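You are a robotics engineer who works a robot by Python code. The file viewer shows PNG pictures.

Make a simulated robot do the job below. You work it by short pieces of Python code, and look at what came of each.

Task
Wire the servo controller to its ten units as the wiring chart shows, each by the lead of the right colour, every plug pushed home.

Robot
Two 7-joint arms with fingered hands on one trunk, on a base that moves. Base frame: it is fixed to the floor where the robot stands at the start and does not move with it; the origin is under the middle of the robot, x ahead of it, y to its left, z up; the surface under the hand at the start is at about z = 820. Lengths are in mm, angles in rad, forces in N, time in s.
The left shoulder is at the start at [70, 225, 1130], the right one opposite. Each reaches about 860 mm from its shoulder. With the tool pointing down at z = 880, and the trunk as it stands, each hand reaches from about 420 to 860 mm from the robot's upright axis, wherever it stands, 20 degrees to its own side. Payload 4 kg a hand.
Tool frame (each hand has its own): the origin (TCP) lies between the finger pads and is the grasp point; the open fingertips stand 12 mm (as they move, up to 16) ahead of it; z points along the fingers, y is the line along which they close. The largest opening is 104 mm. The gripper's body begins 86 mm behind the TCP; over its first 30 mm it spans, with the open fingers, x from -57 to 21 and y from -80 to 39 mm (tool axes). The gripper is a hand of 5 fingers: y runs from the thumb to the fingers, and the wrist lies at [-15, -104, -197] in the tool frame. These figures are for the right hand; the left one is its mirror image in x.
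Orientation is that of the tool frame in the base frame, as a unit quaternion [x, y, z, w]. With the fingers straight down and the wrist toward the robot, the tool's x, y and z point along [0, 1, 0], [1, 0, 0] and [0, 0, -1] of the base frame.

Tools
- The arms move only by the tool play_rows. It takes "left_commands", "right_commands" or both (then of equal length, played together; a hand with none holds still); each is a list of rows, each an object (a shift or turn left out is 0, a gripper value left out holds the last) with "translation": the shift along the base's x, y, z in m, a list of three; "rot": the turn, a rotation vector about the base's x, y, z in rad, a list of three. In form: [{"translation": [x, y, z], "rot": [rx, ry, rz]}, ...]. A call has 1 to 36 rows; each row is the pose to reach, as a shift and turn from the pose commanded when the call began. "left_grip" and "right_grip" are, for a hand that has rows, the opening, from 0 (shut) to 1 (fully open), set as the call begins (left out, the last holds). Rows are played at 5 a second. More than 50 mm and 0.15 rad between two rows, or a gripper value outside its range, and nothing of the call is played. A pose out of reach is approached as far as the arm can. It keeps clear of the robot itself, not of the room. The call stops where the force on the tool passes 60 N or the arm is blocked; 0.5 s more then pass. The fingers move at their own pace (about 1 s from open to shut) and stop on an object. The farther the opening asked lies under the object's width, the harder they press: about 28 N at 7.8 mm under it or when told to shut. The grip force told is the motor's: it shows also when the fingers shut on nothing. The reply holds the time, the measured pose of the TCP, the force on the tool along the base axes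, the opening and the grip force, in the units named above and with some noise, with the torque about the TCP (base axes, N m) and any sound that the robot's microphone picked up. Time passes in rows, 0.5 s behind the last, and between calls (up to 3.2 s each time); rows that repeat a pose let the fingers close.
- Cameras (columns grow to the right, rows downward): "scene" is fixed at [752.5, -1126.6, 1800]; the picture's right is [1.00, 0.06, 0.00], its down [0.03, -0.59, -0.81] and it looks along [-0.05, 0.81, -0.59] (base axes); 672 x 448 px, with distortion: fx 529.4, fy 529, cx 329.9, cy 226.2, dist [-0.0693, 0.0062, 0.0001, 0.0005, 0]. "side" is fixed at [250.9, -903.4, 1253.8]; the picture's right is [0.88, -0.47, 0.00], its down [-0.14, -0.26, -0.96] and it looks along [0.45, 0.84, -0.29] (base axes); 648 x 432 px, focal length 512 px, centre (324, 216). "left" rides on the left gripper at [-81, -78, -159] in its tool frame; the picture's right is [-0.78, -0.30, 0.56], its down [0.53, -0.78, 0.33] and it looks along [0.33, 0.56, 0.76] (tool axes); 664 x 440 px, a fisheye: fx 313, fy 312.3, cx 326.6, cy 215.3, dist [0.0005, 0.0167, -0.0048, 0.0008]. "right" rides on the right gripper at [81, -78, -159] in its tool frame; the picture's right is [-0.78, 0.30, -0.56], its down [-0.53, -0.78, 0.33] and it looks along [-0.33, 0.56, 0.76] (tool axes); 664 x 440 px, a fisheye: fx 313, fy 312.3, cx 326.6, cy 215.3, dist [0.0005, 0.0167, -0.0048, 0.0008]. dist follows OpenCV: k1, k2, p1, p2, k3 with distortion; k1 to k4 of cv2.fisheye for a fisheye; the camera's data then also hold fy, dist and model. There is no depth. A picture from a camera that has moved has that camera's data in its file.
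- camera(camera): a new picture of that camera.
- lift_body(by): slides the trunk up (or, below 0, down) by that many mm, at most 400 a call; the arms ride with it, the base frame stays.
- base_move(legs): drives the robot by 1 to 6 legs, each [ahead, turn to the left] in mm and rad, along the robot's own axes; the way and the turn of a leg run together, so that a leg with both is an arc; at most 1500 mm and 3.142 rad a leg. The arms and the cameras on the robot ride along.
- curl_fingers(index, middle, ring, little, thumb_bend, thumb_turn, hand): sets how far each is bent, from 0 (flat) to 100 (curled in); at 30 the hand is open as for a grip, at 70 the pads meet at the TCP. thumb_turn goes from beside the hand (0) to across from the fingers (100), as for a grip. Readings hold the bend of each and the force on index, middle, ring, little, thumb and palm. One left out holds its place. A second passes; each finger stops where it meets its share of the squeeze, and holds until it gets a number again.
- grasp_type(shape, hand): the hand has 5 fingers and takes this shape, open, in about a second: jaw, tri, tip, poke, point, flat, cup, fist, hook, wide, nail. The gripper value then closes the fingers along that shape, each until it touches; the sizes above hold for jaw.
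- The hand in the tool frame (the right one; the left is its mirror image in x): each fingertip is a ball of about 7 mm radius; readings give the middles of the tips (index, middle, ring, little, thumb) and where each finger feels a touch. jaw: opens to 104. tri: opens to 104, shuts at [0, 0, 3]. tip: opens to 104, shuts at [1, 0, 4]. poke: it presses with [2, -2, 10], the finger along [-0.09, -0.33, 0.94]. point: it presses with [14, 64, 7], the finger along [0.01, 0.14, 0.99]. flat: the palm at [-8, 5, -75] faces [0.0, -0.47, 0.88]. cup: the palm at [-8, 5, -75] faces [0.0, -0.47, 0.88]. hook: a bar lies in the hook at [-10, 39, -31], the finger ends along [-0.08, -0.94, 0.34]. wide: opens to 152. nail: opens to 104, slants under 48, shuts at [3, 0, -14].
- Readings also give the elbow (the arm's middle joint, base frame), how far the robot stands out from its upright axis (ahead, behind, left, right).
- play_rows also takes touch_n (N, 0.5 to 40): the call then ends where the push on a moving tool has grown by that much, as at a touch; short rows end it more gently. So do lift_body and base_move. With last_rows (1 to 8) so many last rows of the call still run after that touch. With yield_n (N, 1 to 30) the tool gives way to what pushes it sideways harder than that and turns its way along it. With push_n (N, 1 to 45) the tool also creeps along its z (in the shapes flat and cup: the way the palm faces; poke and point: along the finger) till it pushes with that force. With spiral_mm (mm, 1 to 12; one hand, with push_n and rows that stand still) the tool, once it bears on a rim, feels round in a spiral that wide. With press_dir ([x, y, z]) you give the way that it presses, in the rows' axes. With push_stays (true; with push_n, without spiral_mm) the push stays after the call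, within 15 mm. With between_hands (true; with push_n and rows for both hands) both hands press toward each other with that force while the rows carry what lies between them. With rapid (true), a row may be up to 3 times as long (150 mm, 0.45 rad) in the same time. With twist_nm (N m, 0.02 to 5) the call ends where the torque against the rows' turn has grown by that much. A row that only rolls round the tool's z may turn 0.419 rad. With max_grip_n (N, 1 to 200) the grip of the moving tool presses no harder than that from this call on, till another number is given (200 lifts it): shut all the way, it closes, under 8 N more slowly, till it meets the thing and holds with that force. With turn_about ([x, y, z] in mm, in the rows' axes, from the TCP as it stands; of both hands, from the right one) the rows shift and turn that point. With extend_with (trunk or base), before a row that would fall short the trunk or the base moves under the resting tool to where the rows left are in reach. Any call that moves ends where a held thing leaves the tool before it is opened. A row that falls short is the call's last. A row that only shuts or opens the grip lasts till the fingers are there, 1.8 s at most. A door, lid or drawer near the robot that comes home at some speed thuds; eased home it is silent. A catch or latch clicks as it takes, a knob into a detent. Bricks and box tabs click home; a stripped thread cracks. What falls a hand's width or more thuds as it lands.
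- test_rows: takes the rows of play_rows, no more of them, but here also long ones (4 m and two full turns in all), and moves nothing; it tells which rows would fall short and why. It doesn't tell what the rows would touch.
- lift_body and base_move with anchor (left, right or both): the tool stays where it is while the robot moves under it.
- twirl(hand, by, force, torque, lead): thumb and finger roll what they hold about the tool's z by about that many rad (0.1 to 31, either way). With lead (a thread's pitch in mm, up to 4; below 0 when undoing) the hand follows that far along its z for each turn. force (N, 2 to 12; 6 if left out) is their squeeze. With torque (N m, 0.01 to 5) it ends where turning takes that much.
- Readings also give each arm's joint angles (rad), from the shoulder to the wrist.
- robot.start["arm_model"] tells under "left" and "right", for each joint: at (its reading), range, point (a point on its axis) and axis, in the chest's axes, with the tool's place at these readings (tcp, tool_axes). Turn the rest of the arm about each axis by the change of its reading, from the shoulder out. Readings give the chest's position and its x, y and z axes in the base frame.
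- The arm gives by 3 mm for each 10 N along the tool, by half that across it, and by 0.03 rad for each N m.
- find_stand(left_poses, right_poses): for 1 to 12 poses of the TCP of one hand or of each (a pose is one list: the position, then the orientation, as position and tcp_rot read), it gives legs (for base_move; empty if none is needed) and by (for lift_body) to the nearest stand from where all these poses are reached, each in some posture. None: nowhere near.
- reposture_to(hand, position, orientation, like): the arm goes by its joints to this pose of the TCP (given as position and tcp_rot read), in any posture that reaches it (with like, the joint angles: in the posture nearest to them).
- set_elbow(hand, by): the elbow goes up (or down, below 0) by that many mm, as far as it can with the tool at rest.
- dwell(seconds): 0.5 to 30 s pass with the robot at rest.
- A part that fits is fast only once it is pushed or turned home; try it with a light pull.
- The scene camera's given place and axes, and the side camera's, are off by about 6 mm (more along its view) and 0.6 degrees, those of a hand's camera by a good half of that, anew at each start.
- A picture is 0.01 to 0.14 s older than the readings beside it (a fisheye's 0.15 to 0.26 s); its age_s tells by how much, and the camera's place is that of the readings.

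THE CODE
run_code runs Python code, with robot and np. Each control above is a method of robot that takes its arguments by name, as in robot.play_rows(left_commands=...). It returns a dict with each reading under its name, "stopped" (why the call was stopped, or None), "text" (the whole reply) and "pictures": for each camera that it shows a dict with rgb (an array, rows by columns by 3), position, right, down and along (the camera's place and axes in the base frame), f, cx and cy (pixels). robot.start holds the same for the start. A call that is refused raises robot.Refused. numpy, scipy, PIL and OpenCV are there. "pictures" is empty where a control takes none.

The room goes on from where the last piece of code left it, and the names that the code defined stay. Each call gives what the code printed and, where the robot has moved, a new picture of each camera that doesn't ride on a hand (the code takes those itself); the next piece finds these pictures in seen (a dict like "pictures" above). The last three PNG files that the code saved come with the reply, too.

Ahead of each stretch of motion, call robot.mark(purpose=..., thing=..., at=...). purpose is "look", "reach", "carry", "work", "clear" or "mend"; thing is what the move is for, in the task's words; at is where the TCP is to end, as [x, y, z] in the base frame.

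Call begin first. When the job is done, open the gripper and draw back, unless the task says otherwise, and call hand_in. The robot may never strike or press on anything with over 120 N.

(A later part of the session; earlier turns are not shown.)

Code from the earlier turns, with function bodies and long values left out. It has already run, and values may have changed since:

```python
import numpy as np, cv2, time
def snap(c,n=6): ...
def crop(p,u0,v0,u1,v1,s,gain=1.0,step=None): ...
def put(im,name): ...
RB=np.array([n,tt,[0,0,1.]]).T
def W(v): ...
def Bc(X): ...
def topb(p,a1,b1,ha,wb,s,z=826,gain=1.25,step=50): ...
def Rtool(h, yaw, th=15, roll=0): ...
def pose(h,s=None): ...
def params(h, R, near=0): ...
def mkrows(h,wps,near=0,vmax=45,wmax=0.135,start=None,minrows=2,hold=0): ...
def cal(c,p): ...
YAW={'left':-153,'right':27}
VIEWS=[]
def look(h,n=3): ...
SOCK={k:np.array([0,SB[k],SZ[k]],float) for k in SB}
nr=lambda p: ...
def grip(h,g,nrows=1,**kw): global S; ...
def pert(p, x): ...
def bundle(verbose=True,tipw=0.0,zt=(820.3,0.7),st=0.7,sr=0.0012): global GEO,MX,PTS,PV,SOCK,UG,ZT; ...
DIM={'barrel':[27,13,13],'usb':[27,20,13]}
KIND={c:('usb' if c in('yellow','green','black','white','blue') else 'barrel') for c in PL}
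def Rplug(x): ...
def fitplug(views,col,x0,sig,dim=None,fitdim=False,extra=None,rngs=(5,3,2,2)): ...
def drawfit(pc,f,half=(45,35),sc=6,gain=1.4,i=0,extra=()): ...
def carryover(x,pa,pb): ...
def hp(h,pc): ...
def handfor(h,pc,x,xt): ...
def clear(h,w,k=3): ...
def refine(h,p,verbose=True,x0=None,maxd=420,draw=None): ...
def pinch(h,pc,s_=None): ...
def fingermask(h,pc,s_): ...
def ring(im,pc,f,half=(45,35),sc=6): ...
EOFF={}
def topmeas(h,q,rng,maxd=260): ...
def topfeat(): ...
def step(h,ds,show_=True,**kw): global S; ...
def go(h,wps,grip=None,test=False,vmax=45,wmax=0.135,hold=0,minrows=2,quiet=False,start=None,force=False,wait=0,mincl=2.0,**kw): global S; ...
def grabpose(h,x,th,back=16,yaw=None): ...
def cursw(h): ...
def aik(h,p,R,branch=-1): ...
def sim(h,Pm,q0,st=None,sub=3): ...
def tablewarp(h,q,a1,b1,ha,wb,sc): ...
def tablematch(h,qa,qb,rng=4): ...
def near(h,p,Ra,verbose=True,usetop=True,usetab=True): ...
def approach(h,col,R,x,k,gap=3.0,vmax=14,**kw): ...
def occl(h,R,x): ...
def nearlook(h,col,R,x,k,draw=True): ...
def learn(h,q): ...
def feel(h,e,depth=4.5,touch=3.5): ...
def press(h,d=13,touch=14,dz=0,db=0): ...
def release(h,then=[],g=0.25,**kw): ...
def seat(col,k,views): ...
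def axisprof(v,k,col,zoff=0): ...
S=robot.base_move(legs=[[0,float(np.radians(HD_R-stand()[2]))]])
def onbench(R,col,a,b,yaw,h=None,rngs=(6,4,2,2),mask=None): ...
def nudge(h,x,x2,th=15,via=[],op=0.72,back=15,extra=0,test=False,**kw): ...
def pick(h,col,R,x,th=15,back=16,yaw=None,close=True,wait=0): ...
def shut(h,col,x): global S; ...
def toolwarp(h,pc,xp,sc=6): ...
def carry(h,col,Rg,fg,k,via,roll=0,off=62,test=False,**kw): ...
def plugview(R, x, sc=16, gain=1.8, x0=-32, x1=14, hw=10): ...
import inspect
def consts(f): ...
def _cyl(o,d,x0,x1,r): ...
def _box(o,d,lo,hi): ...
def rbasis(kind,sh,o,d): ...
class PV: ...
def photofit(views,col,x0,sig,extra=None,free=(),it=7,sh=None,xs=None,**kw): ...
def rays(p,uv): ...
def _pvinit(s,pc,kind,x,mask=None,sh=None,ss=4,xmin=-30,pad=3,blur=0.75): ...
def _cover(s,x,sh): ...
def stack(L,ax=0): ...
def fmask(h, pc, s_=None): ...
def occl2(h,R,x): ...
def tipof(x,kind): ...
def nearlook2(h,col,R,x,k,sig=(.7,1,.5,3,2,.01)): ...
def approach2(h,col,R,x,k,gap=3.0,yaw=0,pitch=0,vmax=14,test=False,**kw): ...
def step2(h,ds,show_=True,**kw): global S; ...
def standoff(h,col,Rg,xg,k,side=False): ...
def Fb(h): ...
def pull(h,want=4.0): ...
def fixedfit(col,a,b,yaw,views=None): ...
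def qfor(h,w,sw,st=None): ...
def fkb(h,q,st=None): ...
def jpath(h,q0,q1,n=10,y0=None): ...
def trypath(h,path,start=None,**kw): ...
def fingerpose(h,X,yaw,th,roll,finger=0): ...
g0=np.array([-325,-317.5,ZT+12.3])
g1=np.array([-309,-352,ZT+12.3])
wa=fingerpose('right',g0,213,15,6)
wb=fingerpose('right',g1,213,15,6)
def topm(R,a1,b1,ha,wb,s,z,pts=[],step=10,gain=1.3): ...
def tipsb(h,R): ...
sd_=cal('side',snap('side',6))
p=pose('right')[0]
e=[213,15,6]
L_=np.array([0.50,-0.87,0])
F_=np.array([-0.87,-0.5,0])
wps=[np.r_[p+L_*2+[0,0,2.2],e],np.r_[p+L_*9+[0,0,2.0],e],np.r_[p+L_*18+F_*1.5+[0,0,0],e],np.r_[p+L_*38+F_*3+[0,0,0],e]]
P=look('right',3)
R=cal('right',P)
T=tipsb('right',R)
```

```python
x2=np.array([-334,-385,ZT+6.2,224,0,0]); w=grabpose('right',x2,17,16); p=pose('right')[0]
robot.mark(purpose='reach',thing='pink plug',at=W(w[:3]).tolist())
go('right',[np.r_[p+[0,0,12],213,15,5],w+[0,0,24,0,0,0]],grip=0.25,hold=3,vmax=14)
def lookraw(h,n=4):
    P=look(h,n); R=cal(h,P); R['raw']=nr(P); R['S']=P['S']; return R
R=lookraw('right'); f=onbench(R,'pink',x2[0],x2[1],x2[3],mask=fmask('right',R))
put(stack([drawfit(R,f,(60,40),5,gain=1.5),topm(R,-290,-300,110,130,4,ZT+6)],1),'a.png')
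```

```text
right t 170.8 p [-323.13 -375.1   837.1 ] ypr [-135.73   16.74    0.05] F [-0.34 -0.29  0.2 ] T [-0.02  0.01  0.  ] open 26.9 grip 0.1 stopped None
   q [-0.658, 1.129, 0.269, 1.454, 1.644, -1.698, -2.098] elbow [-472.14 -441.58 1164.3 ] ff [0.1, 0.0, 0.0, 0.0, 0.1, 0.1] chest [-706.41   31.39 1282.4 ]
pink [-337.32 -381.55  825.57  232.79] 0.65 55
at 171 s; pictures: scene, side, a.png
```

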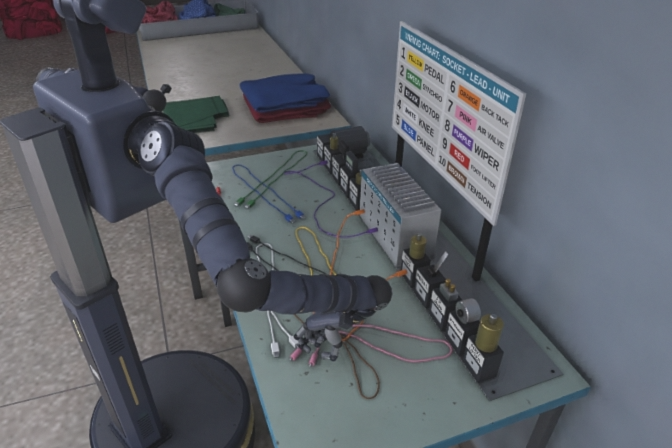

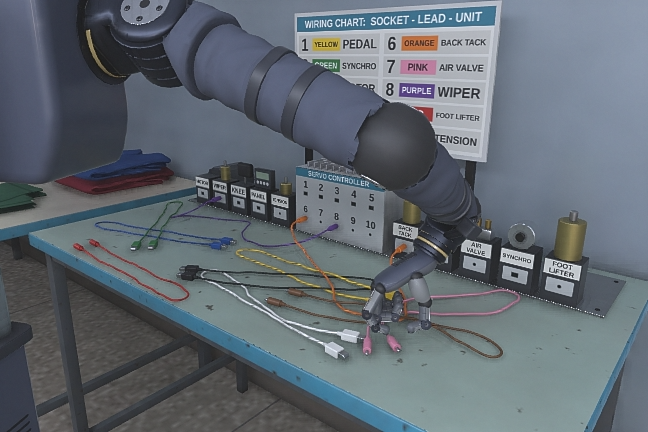

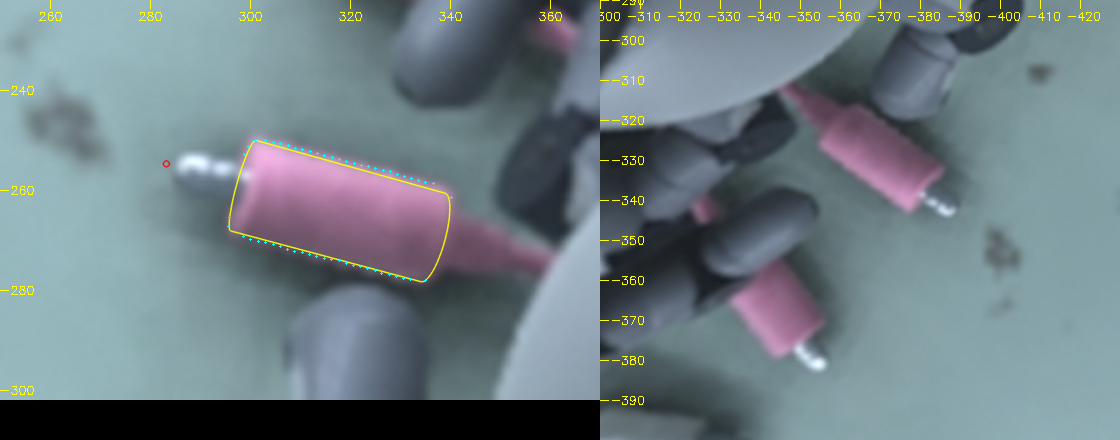

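```python
def zfix(R,dz):
    q=pert(R,np.r_[0,0,dz,0,0,0]); q['raw']=R['raw']; q['S']=R['S']; q['dx']=np.r_[0,0,dz,0,0,0]; return q
PZ={'barrel':2.0,'usb':1.8}
def shut(h,col,x):
    global S
    S=robot.play_rows(**{h+'_commands':[dict(translation=[0,0,0])],h+'_grip':0.0},max_grip_n=6,push_n=3)
    grip(h,0.0,nrows=5,max_grip_n=200,push_n=3)
    kind=KIND[col]; R=lookraw(h); dz=ZT+DIM[kind][2]/2+PZ[kind]-pinch(h,R)[2]; R=zfix(R,dz)
    f=fitplug([(R,fingermask(h,R,S),1)],col,x,[5,5,.01,10,.01,.01]); print('held',f['x'],round(f['rms'],2),f['n'],'dz',round(dz,1),'pinch in plug',Rplug(f['x']).T@(pinch(h,R)-f['x'][:3]))
    put(ring(drawfit(R,f,(50,40),6,gain=1.5),R,f,(50,40),6),'a.png'); return R,f
R=zfix(R,-2.3); f=onbench(R,'pink',*f['x'][[0,1,3]],mask=fmask('right',R))
Rg,fg=pick('right','pink',R,f['x'],th=18)
```

```text
pink [-336.76 -382.47  825.57  233.2 ] 0.52 55
grab [-329.11 -370.24  813.95  233.2    18.      0.  ] [(159.4, 'wrist', 'SYNCHROtop'), (161.7, 'wrist', 'AIRtop')]
   >> stopped in row 8 (right hand): the force on the tool changed by as much as was asked; the commanded pose now lies on the row's line, as far along as the tool got
   at [-327.28 -367.47  821.6 ] tips [2.1, 20.0, -13.4] [2.4, -21.0, -14.3] [[-2.9, 37.9, -17.4], None, None, None, None]
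Traceback (most recent call last):
  File "code122", line 13, in <module>
    Rg,fg=pick('right','pink',R,f['x'],th=18)
          ~~~~^^^^^^^^^^^^^^^^^^^^^^^^^^^^^^^
  File "code80", line 7, in pick
    if abs(pose(h)[0][2]-w[2])>4 or not S['stopped']: raise RuntimeError('touch at an unexpected height')
                                                      ^^^^^^^^^^^^^^^^^^^^^^^^^^^^^^^^^^^^^^^^^^^^^^^^^^^
RuntimeError: touch at an unexpected height
at 173 s; pictures: scene, side
```

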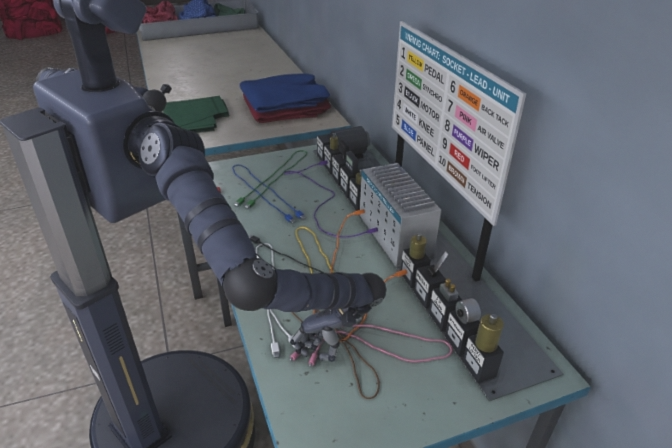

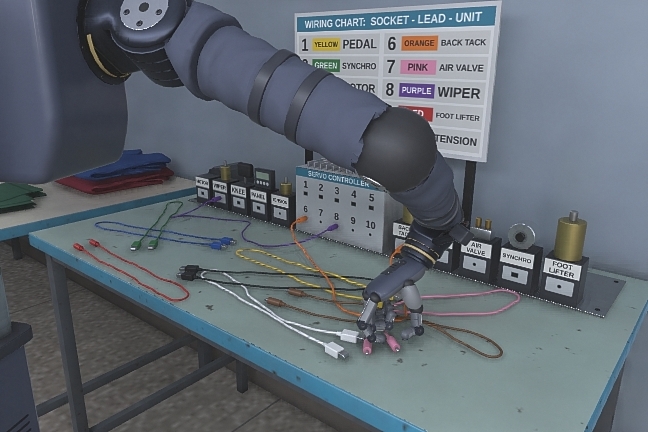

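```python
R=zfix(lookraw('right'),-2.3); f=onbench(R,'pink',*f['x'][[0,1,3]],mask=fmask('right',R)); T=tipsb('right',R); p,Rt=hp('right',R)
tc=p+Rt@np.array(S['right_touch'][0]); Rp=Rplug(f['x']); print('tips in plug',Rp.T@(T[0]-f['x'][:3]),Rp.T@(T[4]-f['x'][:3]),'touch',tc,Rp.T@(tc-f['x'][:3]))
put(stack([crop(R,230,150,420,330,4,1.3,20),topm(R,-290,-300,110,130,5,ZT+6,[(T[0],7.3),(T[4],8),(tc,1)])],1),'a.png')
```

```text
pink [-338.13 -381.8   825.57  232.4 ] 0.57 61
tips in plug [-17.08 -19.77   7.94] [-17.8   21.23   8.86] touch [-354.18 -340.72  835.8 ] [-22.75 -37.78  10.22]
at 173 s; pictures: a.png
```

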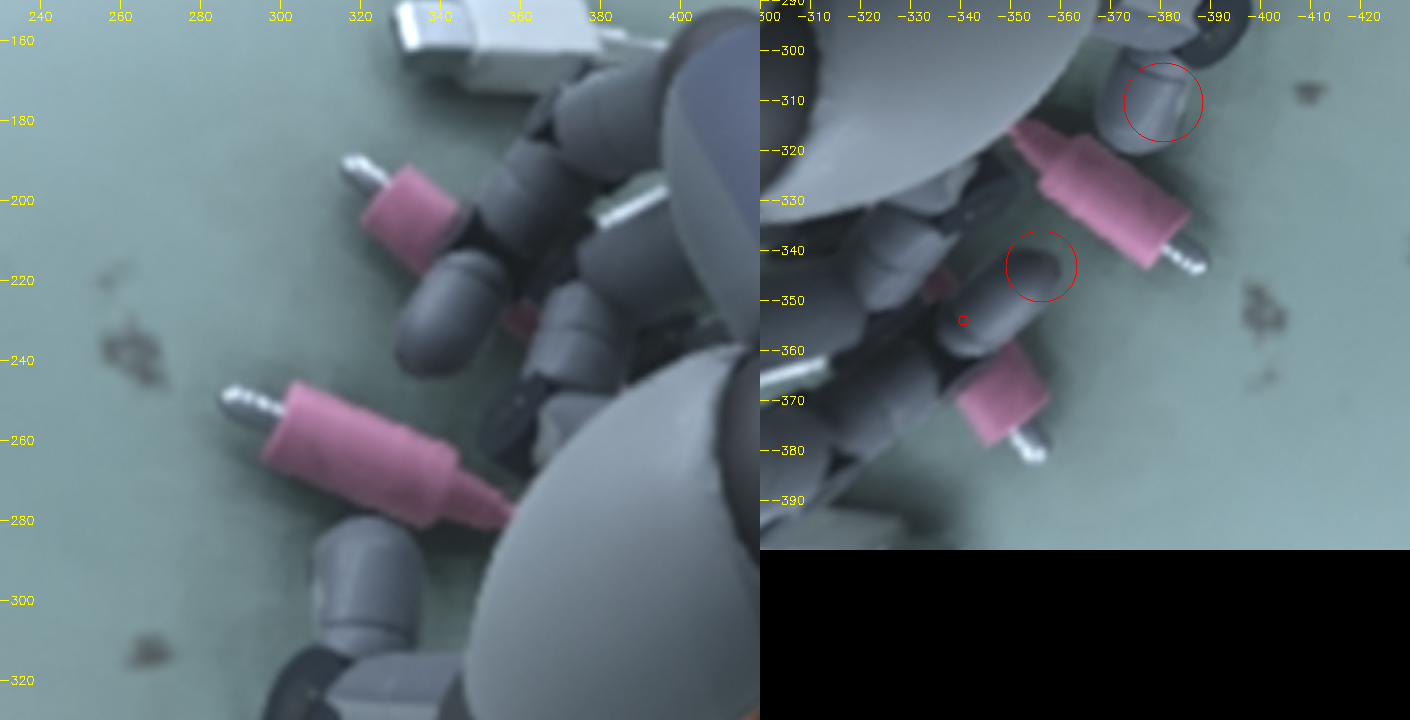

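```python
p,Rt=pose('right'); e=params('right',Rt,YAW['right']); L_=Rp[:,1]; F_=Rp[:,0]
go('right',[np.r_[p+L_*5+[0,0,.8]+F_*.7,e],np.r_[p+L_*9.5+[0,0,-2]+F_*1.2,e],np.r_[p+L_*11+[0,0,-6]+F_*1.2,e],np.r_[p+L_*11+[0,0,-13]+F_*1.2,e]],vmax=4,touch_n=3,quiet=True)
print('   at',pose('right')[0],S.get('right_touch'))
if S['stopped'] and pose('right')[0][2]<817:
    xx=f['x'].copy(); xx[:3]+=L_*11
    Rg,fg=shut('right','pink',xx)
```

```text
>> stopped in row 8 (right hand): the force on the tool changed by as much as was asked; the commanded pose now lies on the row's line, as far along as the tool got
   at [-318.76 -375.54  814.3 ] [[-2.3, 15.4, -7.5], None, None, None, None]
right t 177.8 p [-320.78 -376.97  813.4 ] ypr [-126.69   17.84    0.18] F [-0.51  0.33  3.6 ] T [ 0.05 -0.05  0.  ] open 5.5 grip 27.9 stopped None
   q [-0.496, 1.131, 0.066, 1.408, 1.546, -1.705, -2.201] elbow [-454.86 -429.79 1148.7 ] ff [25.6, 0.0, 0.0, 0.0, 27.1, 0.1] chest [-706.83   31.68 1282.4 ]
   tips [4.8, 7.7, -14.3] [2.9, -12.0, -16.0] [[4.1, 4.8, -13.1], None, None, None, [4.2, -7.7, -13.4]]
held [-325.65 -389.19  825.57  239.9    -0.      0.  ] 0.48 23 dz -1.5 pinch in plug [-14.38   1.03   2.  ]
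at 178 s; pictures: scene, side, a.png
```

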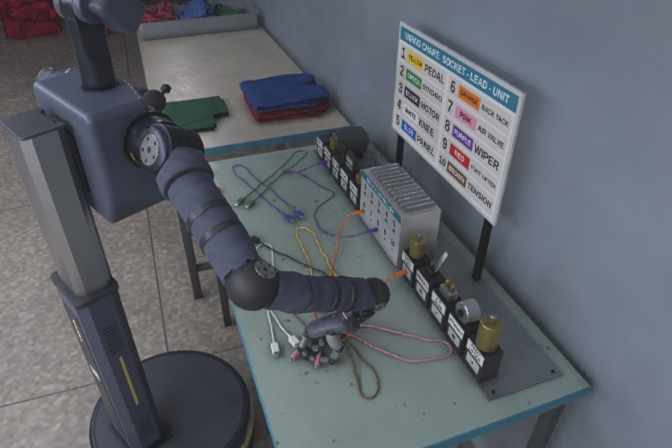

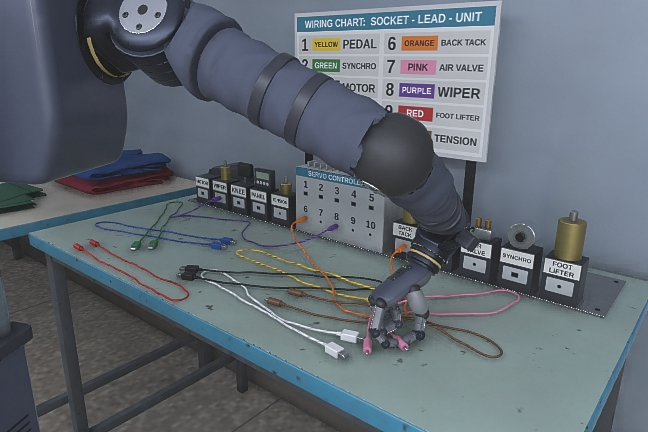

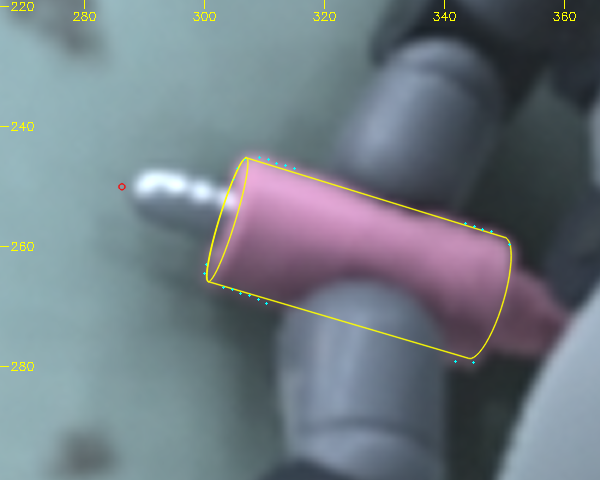

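```python
sc_=cal('scene',snap('scene',4)); put(topb(sc_,20,-150,440,450,1.8,z=824,step=50),'a.png')
via=[[-320,-440,850,215,14,0],[-270,-480,885,160,8,0],[-190,-470,895,90,10,0],[-110,-405,870,25,16,0]]
carry('right','pink',Rg,fg,'AIR',via,roll=0,off=32,test=True)
```

```text
35 right hand would fall short: row 26, 27, 28, 29, 30, 31, 32, 33, 34, 35 (row 26: the arm is stretched; short by 10.0 mm and 4.084 rad; another posture of the arm reaches the last pose; with extend_with the robot looks for a place from which the rows are in reach) [ -50.59 -362.    843.69   -6.54   17.83    0.3 ]
    [-0.58  1.16  0.14  1.45  1.58 -1.71 -2.18] 0 1164
    [-0.78  1.11  0.49  1.23  1.72 -1.73 -2.23] 0 1172
    [-0.81  1.05  0.69  1.09  1.81 -1.72 -2.07] 0 1166
    [-0.82  0.99  0.83  1.06  1.87 -1.61 -1.81] 0 1158
    [-0.85  0.91  0.93  1.14  1.87 -1.43 -1.47] 0 1149
    [-0.88  0.84  0.98  1.29  1.8  -1.19 -1.07] 0 1141
    [-0.93  0.8   0.97  1.44  1.64 -0.92 -0.58] 0 1142
    [-0.96  0.8   0.9   1.59  1.26 -0.73  0.13] 0 1147
    [-0.77  0.74  0.79  1.71  0.71 -0.88  0.83] 0 1104
    [-0.47  0.66  0.63  1.74  0.28 -1.16  1.3 ] 0 1050
    [-0.17  0.59  0.45  1.65 -0.04 -1.44  1.65] 0 1013
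    [ 0.18  0.55  0.29  1.33 -0.23 -1.53  1.85] 0 1012
at 178 s; pictures: scene, side, a.png
```

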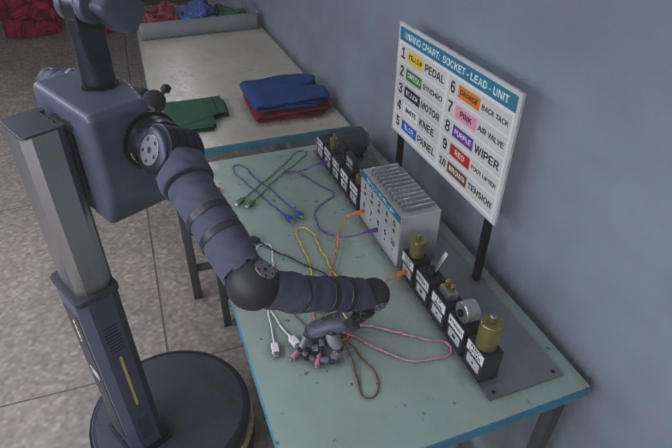

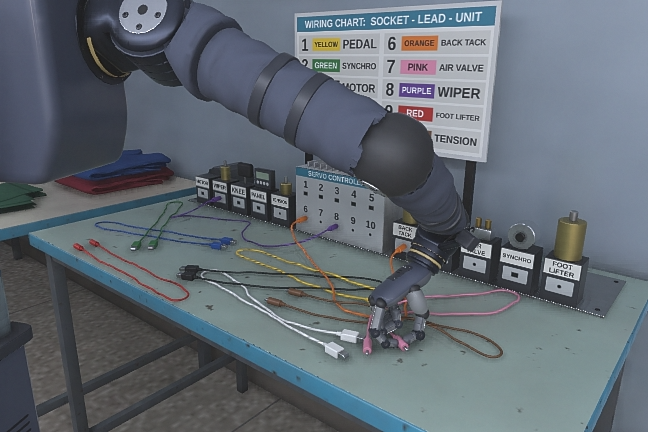

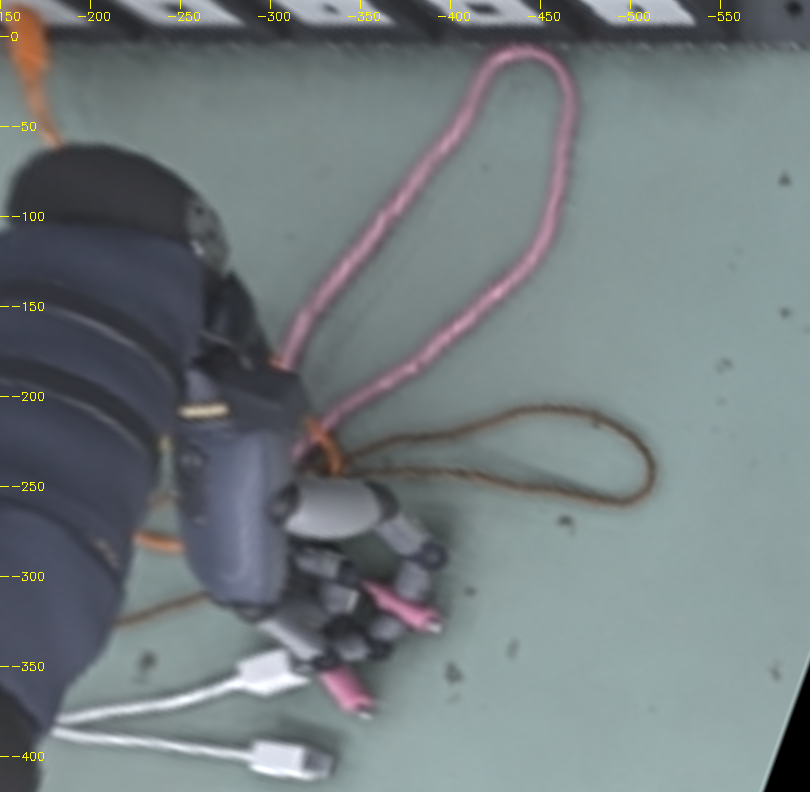

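```python
_mk0=mkrows
def mkrows(*a,_f=_mk0,**k):
    rows,Pm=_f(*a,**k); prev=np.zeros(3)
    for r in rows:
        v=np.array(r['rot']); n_=np.linalg.norm(v)
        if n_>1:
            v2=v*(1-2*np.pi/n_)
            if np.linalg.norm(v2-prev)<np.linalg.norm(v-prev): v=v2
        r['rot']=v.tolist(); prev=v
    return rows,Pm
def carry(h,col,Rg,fg,k,via,roll=0,off=62,test=False,pitch=0,**kw):
    sk=SOCK[k]; w=handfor(h,Rg,fg['x'],[sk[0]-off,sk[1],sk[2],0,pitch,roll]); st=hp(h,Rg); e=params(h,st[1],YAW[h])
    wps=[np.r_[st[0]+[0,0,14],e]]+[list(v) for v in via]+[w]
    rows,Pm=mkrows(h,wps+[w+[off,0,0,0,0,0]],YAW[h],start=st,wmax=kw.get('wmax',0.135)); tx=robot.test_rows(**{h+'_commands':rows[:36]})['text'].split('\n')[0]; print(len(rows),tx,w,'home',clear(h,w+[off-1,0,0,0,0,0],3))
    if test or 'short' in tx:
        for q,e_,z in sim(h,Pm,S[h+'_joint angles'])[::3]: print('   ',q,round(e_),round(z))
        if not test: raise RuntimeError('falls short')
        return
    robot.mark(purpose='carry',thing='%s plug to socket %s'%(col,k),at=W(w[:3]+[off,0,0]).tolist())
    go(h,wps,start=st,hold=2,**kw); print('swivel',cursw(h)[0])
    return standoff(h,col,Rg,fg['x'],k)
Rs,fs=carry('right','pink',Rg,fg,'AIR',via,roll=0,off=32,wmax=0.142)
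```

```text
33 every row is in reach [ -50.59 -362.    843.69   -6.54   17.83    0.3 ] home [(4.2, 'thIP', 'AIR'), (6.9, 'thIP', 'PEDAL'), (7.1, 'tipT', 'AIR')]
right t 184.7 p [ -48.92 -361.2   840.8 ] ypr [-6.87 17.96 -0.34] F [-0.64 -1.25 -0.3 ] T [0.03 0.02 0.02] open 5.6 grip 12.5 stopped None
   q [0.175, 0.41, 0.449, 1.4, -0.393, -1.513, 1.731] elbow [-417.36 -234.64  990.3 ] ff [12.0, 0.1, 0.0, 0.1, 11.4, 0.0] chest [-706.37   31.49 1281.9 ]
swivel 20
few edges 0
rigid [ -37.29 -360.22  856.27   -0.42    0.07   -0.7 ] 
edge  [ -36.77 -360.24  856.04   -7.21    0.19   -0.7 ] 
photo [ -37.21 -359.73  856.71   -3.27    6.75   -0.7 ] sd [0.13 0.25 0.5  0.56 0.98 0.  ] 2.78 1268 pinch in plug [-15.03  -0.32   3.33] was [-14.38   1.03   2.  ] sock [  -4.94 -360.87  857.31]
   tips [3.4, 8.7, -15.0] [2.7, -12.6, -15.8] [[1.8, 3.5, -10.8], None, None, None, [2.6, -7.8, -12.8]]
at 185 s; pictures: scene, side, b.png
```

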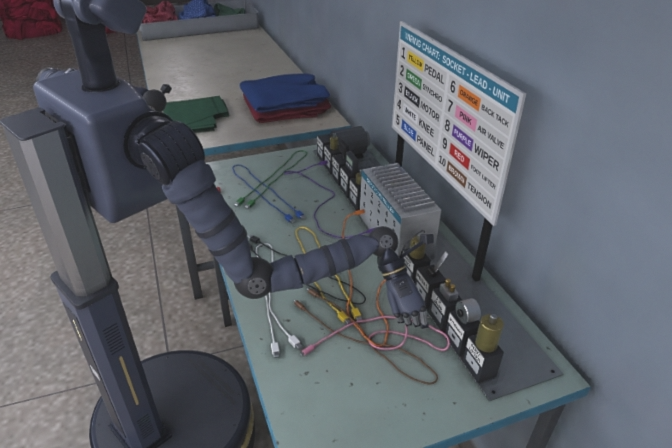

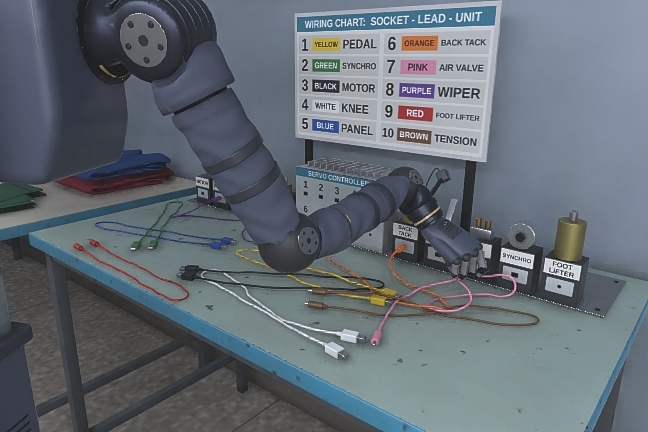

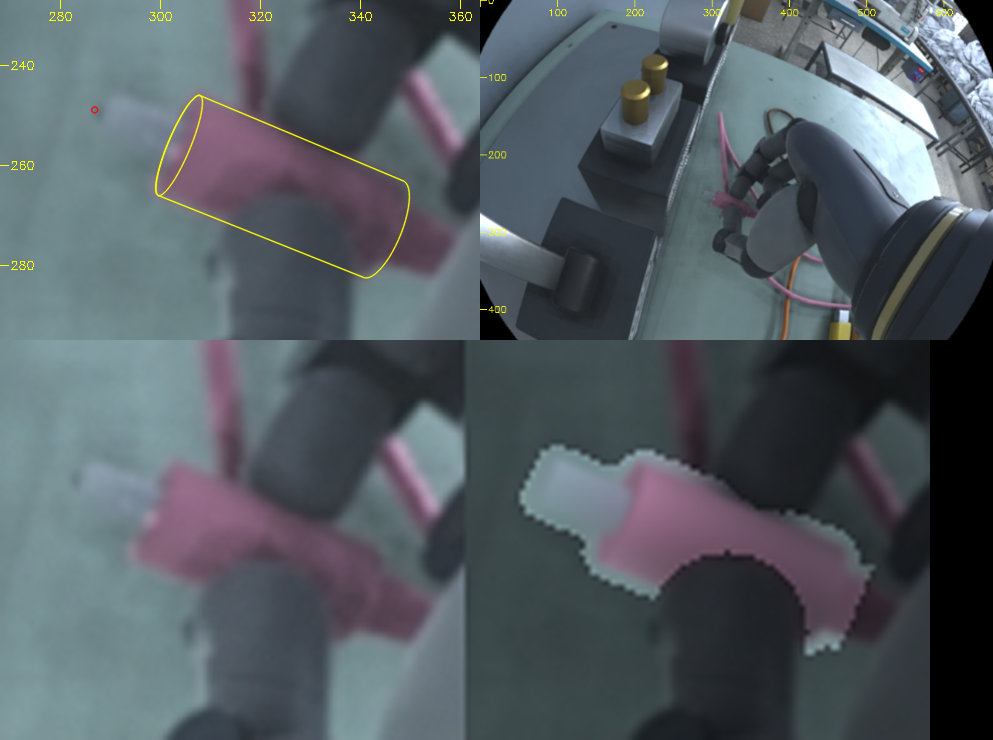

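```python
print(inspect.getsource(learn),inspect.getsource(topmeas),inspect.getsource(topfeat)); print({k:np.round(v,2) for k,v in EOFF.items()})
pg=photofit([(Rg,fmask('right',Rg,Rg['S']))],'pink',fg['x'],[3,3,.01,10,6,.01]); print(pg['x'],pg['sd'])
Pst=VIEWS[-1]
Rs2=near('right',Pst,dict(dx=np.array([2.5,-0.8,-3.5,0,0,0])),usetab=False); Rs2['S']=Pst['S']
```

```text
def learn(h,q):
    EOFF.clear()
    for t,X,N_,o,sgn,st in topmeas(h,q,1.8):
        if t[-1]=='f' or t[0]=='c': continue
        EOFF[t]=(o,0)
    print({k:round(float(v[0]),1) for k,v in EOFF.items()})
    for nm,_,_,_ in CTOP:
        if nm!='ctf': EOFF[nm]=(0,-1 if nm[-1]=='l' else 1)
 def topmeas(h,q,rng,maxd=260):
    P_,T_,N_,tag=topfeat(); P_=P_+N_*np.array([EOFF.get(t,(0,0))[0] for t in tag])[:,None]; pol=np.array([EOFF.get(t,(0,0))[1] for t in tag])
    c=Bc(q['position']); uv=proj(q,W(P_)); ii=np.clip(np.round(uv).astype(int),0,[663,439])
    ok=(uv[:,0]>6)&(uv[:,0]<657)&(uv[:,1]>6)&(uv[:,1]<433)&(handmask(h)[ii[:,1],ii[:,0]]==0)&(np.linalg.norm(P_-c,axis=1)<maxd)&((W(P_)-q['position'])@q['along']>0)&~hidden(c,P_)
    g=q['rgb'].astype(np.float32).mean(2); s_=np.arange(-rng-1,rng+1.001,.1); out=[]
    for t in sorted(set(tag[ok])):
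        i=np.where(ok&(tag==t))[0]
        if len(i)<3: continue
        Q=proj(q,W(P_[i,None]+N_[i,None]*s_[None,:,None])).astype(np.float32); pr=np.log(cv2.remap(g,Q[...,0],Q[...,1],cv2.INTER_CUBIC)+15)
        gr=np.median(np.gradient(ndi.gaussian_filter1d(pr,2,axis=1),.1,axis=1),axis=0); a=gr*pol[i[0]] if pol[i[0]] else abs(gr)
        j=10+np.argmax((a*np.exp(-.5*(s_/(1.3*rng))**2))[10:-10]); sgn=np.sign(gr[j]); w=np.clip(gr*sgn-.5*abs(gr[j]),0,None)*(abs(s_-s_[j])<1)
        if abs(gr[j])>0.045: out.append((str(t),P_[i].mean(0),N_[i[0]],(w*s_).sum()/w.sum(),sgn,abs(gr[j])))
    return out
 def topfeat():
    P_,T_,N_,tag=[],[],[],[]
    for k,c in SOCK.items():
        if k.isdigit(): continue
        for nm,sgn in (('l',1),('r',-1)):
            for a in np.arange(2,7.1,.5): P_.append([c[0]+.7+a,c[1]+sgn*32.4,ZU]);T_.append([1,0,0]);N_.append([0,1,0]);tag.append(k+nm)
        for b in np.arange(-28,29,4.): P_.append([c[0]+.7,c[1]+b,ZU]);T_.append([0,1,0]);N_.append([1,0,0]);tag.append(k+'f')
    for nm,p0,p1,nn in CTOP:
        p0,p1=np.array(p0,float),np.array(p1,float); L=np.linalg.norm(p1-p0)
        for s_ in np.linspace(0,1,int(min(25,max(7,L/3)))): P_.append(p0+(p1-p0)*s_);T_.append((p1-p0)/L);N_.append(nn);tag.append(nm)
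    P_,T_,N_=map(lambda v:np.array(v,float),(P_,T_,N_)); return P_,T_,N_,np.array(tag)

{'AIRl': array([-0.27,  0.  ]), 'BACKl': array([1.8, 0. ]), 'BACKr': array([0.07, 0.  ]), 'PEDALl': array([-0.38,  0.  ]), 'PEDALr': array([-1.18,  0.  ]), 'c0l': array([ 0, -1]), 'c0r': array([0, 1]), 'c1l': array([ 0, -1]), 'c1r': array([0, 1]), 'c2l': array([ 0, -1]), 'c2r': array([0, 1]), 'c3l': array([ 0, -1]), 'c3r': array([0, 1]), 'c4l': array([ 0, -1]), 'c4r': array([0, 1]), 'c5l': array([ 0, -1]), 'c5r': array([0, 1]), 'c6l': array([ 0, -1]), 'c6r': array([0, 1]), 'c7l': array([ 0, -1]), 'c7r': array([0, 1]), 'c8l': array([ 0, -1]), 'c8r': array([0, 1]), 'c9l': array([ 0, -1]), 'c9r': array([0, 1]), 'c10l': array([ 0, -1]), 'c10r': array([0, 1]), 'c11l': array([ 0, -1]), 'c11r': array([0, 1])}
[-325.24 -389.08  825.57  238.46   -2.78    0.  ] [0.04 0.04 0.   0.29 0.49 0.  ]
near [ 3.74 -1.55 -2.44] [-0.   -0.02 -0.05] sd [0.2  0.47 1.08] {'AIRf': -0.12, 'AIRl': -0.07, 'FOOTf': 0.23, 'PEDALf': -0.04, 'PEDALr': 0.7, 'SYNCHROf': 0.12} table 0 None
at 185 s; pictures: none, as the robot has not moved
```

```python
for i,v in enumerate(VIEWS[-22:]): print(i-22,round(v['S']['clock'],1),Bc(v['position']).round(),end=' | ')
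iB=[i for i,v in enumerate(VIEWS) if abs(v['S']['clock']-136.6)<0.2][0]; iH=[i for i,v in enumerate(VIEWS) if abs(v['S']['clock']-128.2)<0.2][0]
RA=refine('right',VIEWS[iB]); RH=refine('right',VIEWS[iH])
for Rr in (RA,RH):
    learn('right',Rr); Rs2=near('right',Pst,dict(Rr,dx=np.array([3.5,-1.0,-3.8,0,0,0]))); Rs2['S']=Pst['S']
x=carryover(fs['x'],Rs,Rs2); print(x)
xx=x.copy(); xx[4]=0; xx[3]=-5; xx[2]-=1
im1,a1=plugview(Rs2,xx); im0,a0=plugview(Rg,fg['x']); print(a0,a1)
put(np.vstack([im0,im1]),'a.png')
```

```text
-22 115.9 [  28.  117. 1036.] | -21 117.4 [  29.  119. 1035.] | -20 119.4 [  35.  121. 1035.] | -19 125.3 [ -46.  101. 1088.] | -18 128.2 [ -83. -239. 1026.] | -17 134.3 [ -78. -237.  990.] | -16 136.6 [ -41. -120. 1022.] | -15 139.3 [ -16. -120. 1021.] | -14 142.0 [ -13. -119. 1023.] | -13 144.0 [  -8. -119. 1021.] | -12 146.0 [ -10. -119. 1021.] | -11 147.7 [  -9. -119. 1023.] | -10 147.7 [  -9. -119. 1023.] | -9 149.7 [  -5. -120. 1022.] | -8 156.6 [ -83. -134. 1075.] | -7 163.5 [-307. -417. 1056.] | -6 165.9 [-301. -418. 1012.] | -5 168.9 [-287. -455. 1012.] | -4 170.8 [-292. -454. 1012.] | -3 173.0 [-283. -439.  997.] | -2 177.8 [-275. -445.  988.] | -1 184.7 [ -14. -286. 1016.] | refine n 204 ['10', '5', 'AIR', 'BACK', 'PEDAL', 'SYNCHRO', 'ctrl'] [ 2.66 -0.51 -2.75] [-0.15  0.   -0.27] sd [0.16 0.11 0.15] med 0.22 bias [0.11 0.14]
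refine n 359 ['AIR', 'BACK', 'FOOT', 'PEDAL', 'SYNCHRO', 'ctrl'] [ 2.54 -1.06 -2.3 ] [ 0.05 -0.06  0.1 ] sd [0.17 0.16 0.12] med 0.16 bias [-0.06  0.06]
{'AIRl': -0.3, 'BACKl': 1.8, 'BACKr': 0.1, 'PEDALl': -0.4, 'PEDALr': -1.1}
near [ 3.69 -0.82 -0.94] [ 0.07 -0.02 -0.24] sd [0.19 0.24 0.51] {'AIRf': -0.25, 'AIRl': 0.14, 'FOOTf': -0.0, 'PEDALf': 0.04, 'PEDALr': 1.08, 'SYNCHROf': -0.12} table 17 0.48
{'AIRl': 0.4, 'AIRr': -0.7, 'BACKl': 0.1, 'BACKr': -0.3, 'PEDALl': 0.5, 'PEDALr': -0.8, 'SYNCHROl': -0.4}
near [ 3.62 -0.7  -1.46] [ 0.06 -0.05 -0.07] sd [0.18 0.28 0.39] {'AIRf': -0.14, 'AIRl': -0.14, 'AIRr': 0.09, 'FOOTf': 0.13, 'PEDALf': -0.01, 'PEDALr': 1.04, 'SYNCHROf': 0.08, 'SYNCHROl': 0.11} table 1 1.49
[ -33.56 -360.22  855.13   -3.35    6.8    -0.64]
7.070017490138152 4.998087453677311
at 185 s; pictures: a.png
```

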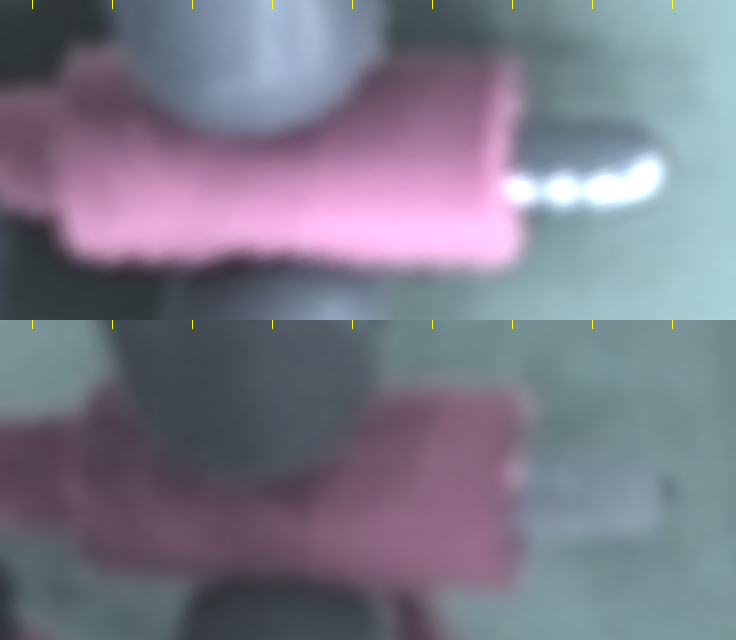

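```python
pp=pinch('right',Rs2,Pst['S']); x0=x.copy(); x0[4]=2.0; x0[2]=pp[2]-2.2+0.5
f=photofit([(Rs2,fmask('right',Rs2))],'pink',x0,[2,2,.01,6,.01,.01],it=5); x=f['x']; print(x,Rplug(x).T@(pp-x[:3]))
approach2('right','pink',Rs2,x,'AIR',test=True)
Rn,f,e=approach2('right','pink',Rs2,x,'AIR')
```

```text
[ -33.52 -360.3   854.98   -5.65    2.     -0.64] [-15.26  -0.84   2.22]
to [ -31.63 -363.77  843.91   -1.37   16.03   -0.37] home clearance [(6.9, 'thIP', 'AIR'), (8.5, 'tipT', 'AIR'), (10.5, 'thIP', 'PEDAL')]
to [ -31.63 -363.77  843.91   -1.37   16.03   -0.37] home clearance [(6.9, 'thIP', 'AIR'), (8.5, 'tipT', 'AIR'), (10.5, 'thIP', 'PEDAL')]
{'AIRl': 0.2, 'AIRr': -0.6, 'PEDALr': 0.2, 'SYNCHROl': -0.2}
right t 186.1 p [ -33.92 -362.46  844.5 ] ypr [-0.87 16.27 -0.02] F [-0.28  0.12 -0.1 ] T [-0.01  0.04  0.05] open 5.6 grip 12.4 stopped None
   q [0.197, 0.45, 0.438, 1.36, -0.332, -1.47, 1.63] elbow [-411.3  -241.88  997.7 ] ff [12.1, 0.0, 0.0, 0.1, 11.3, 0.1] chest [-706.5    31.43 1281.9 ]
near [ 2.41 -0.01 -1.54] [ 0.05 -0.08 -0.09] sd [0.17 0.2  0.34] {'AIRf': -0.24, 'AIRl': 1.18, 'AIRr': -0.17, 'FOOTf': 0.11, 'PEDALf': 0.03, 'PEDALr': -0.03, 'SYNCHROf': 0.59, 'SYNCHROl': 0.14} table 8 0.13
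rigid [ -17.82 -360.94  858.2     0.23    0.32   -0.27] [-3.18 -0.03  0.94] 
fit   [ -17.15 -361.3   858.19   -1.72    0.46   -0.27] 3.13 1184 tip-socket [-2.51 -0.72  0.96]
at 186 s; pictures: scene, side, b.png
```

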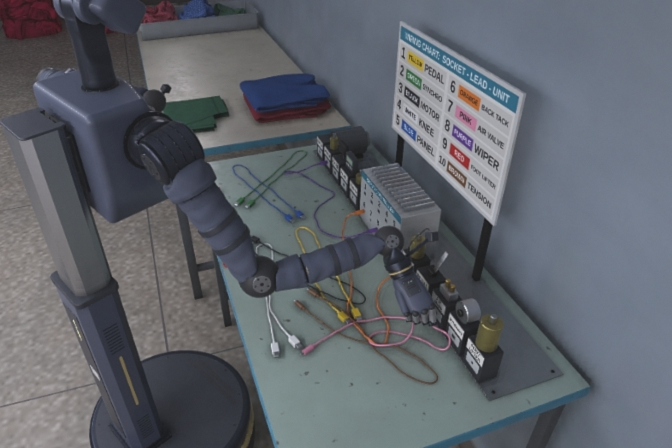

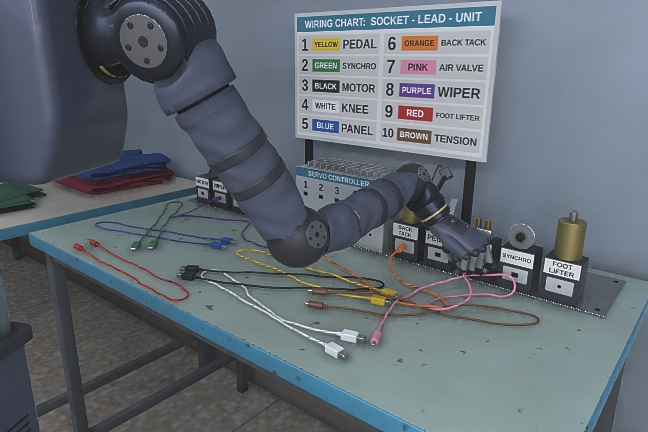

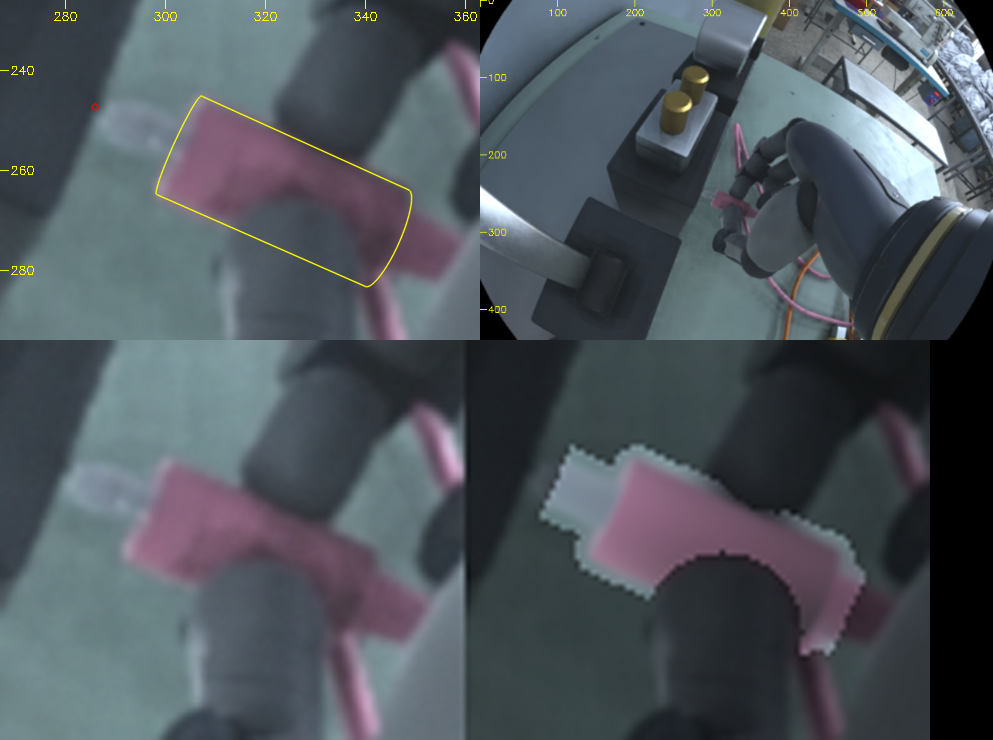

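```python
def home(h,F=17,r=0.6,db=0,dz=0,dyaw=0,n=9):
    ds=[[0,db*min(1,(i+1)/3)+r*np.sin(i*1.3)*(i<n-2),dz*min(1,(i+1)/3)+r*np.cos(i*1.3)*(0<i<n-2),dyaw*min(1,(i+1)/3)] for i in range(n)]
    step2(h,ds,push_n=F,press_dir=(RB@[1,0,0]).tolist()); return 'snap' in S['text']
def pull(h,want=4.0):
    F=Fb(h)[0]; p0=pose(h)[0]; d=(want-F)/1.8+0.3; n_=int(np.ceil(d/2.0))
    step(h,[[-a,0,0] for a in np.r_[np.arange(1,n_+1)*d/n_,d,d]],touch_n=float(np.clip(-F+want+2.5,2,30))); F1=Fb(h)[0]
    print('pull: force',round(F,1),'->',round(F1,1),'moved',pose(h)[0]-p0)
robot.mark(purpose='work',thing='pink plug into AIR VALVE',at=W([-20,-362,844]).tolist())
feel('right',e-[0,0.6,0.5])
Rn2,f2,e2=nearlook2('right','pink',Rn,f['x'],'AIR')
if e2[0]>1.0:
    print('snap',home('right'))
    Rn3,f3,e3=nearlook2('right','pink',Rn2,f2['x'],'AIR',sig=(2,1,.5,3,2,.01))
```

```text
right t 188.8 p [ -29.37 -360.69  847.  ] ypr [-0.98 16.28 -0.  ] F [-3.15  0.25 -0.7 ] T [-0.04 -0.03  0.05] open 4.3 grip 28.3 stopped None
   q [0.218, 0.454, 0.428, 1.337, -0.339, -1.466, 1.634] elbow [-405.26 -238.14 1002.1 ] ff [23.9, 0.1, 0.1, 0.0, 24.2, 0.1] chest [-707.13   31.48 1281.7 ]
   tips [3.9, 8.3, -12.7] [3.0, -12.0, -14.9] [[1.6, 3.9, -10.3], None, None, None, [3.7, -7.8, -10.0]]
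near [ 1.58 -0.19 -2.  ] [-0.02 -0.1  -0.08] sd [0.23 0.18 0.28] {'AIRf': 0.05, 'AIRl': 1.14, 'AIRr': -0.2, 'FOOTf': 0.55, 'PEDALf': -1.4, 'PEDALr': -0.08, 'SYNCHROf': 0.02, 'SYNCHROl': 0.09} table 11 0.39
rigid [ -12.57 -359.37  859.57   -1.64    0.52   -0.16] [2.07 1.22 2.35] 
fit   [ -13.21 -359.41  859.55   -1.      0.76   -0.16] 4.18 969 tip-socket [1.43 1.29 2.37]
right t 191.3 p [ -19.83 -362.03  846.1 ] ypr [-1.11 16.15 -0.08] F [-11.23  -0.34   1.7 ] T [ 0.03 -0.12  0.04] open 3.4 grip 27.6 stopped None
   q [0.258, 0.463, 0.417, 1.281, -0.347, -1.45, 1.637] elbow [-393.91 -235.46 1004.8 ] ff [26.1, 0.0, 0.1, 0.0, 25.9, 0.0] chest [-708.79   30.89 1282.4 ]
   tips [3.9, 8.3, -12.7] [-0.7, -12.2, -15.1] [[1.9, 3.3, -11.1], None, None, None, [1.7, -6.8, -11.5]]
   >> heard: snap
snap True
near [ 1.4  -2.13 -2.19] [ 0.01 -0.05 -0.04] sd [0.17 0.18 0.31] {'AIRf': -0.19, 'AIRr': -0.17, 'FOOTf': -0.35, 'PEDALf': 0.02, 'PEDALr': 0.01, 'SYNCHROf': 0.48, 'SYNCHROl': 0.25} table 9 0.26
rigid [  -3.06 -359.87  859.68   -1.29    0.67   -0.3 ] [11.58  0.78  2.48] 
fit   [  -4.37 -359.55  859.66   -1.67    0.88   -0.3 ] 2.97 418 tip-socket [10.27  1.04  2.5 ]
at 191 s; pictures: scene, side, b.png
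```

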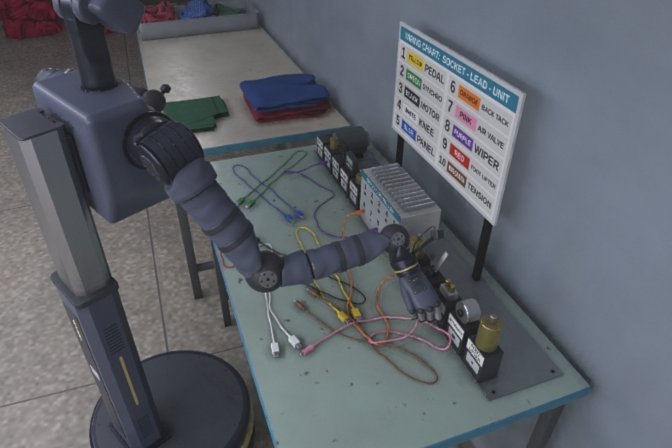

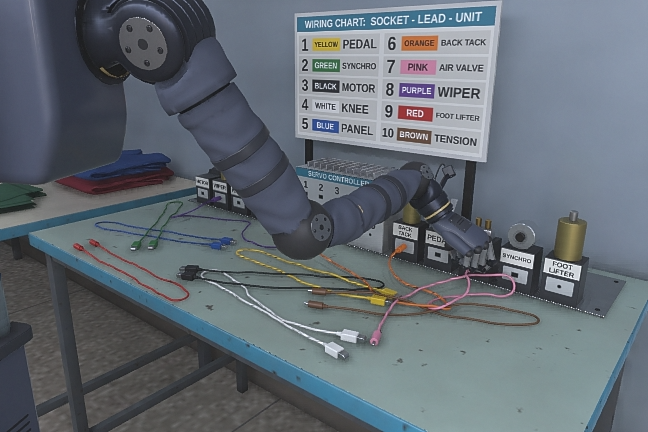

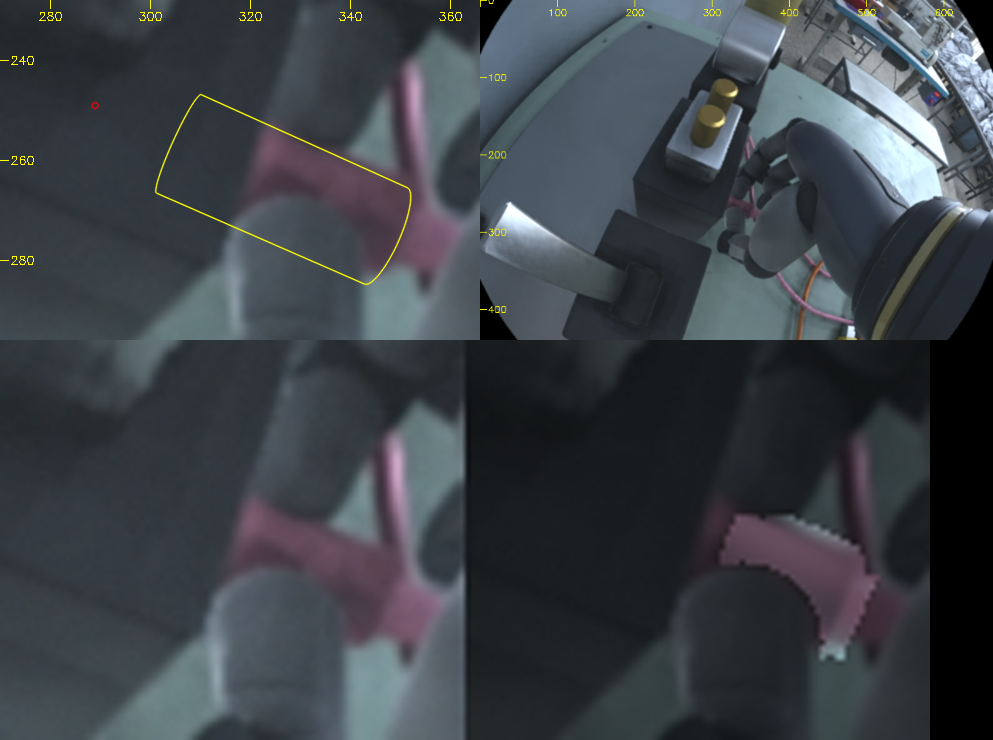

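```python
pull('right')
sc_=cal('scene',snap('scene',4)); sd_=cal('side',snap('side',4))
put(topb(sc_,20,0,480,640,1.7,z=825,step=50),'a.png')
put(stack([topb(sc_,-280,-260,160,200,3,z=826,step=20),topb(sd_,-280,-260,160,200,3,z=826,step=20)],1),'b.png')
```

```text
right t 193.0 p [ -21.53 -360.65  845.9 ] ypr [-0.87 16.16  0.  ] F [3.71 0.81 1.4 ] T [-0.03  0.1   0.03] open 4.1 grip 27.9 stopped None
   q [0.241, 0.457, 0.422, 1.307, -0.344, -1.454, 1.632] elbow [-396.85 -239.32 1003.1 ] ff [25.7, 0.1, 0.2, 0.0, 26.7, 0.1] chest [-707.67   31.49 1282.8 ]
   tips [3.9, 8.3, -12.7] [4.0, -12.7, -14.9] [[3.8, 4.1, -11.3], None, None, None, [3.1, -8.0, -10.6]]
pull: force -11.2 -> 3.2 moved [-1.7   1.37 -0.2 ]
at 193 s; pictures: scene, side, a.png, b.png
```

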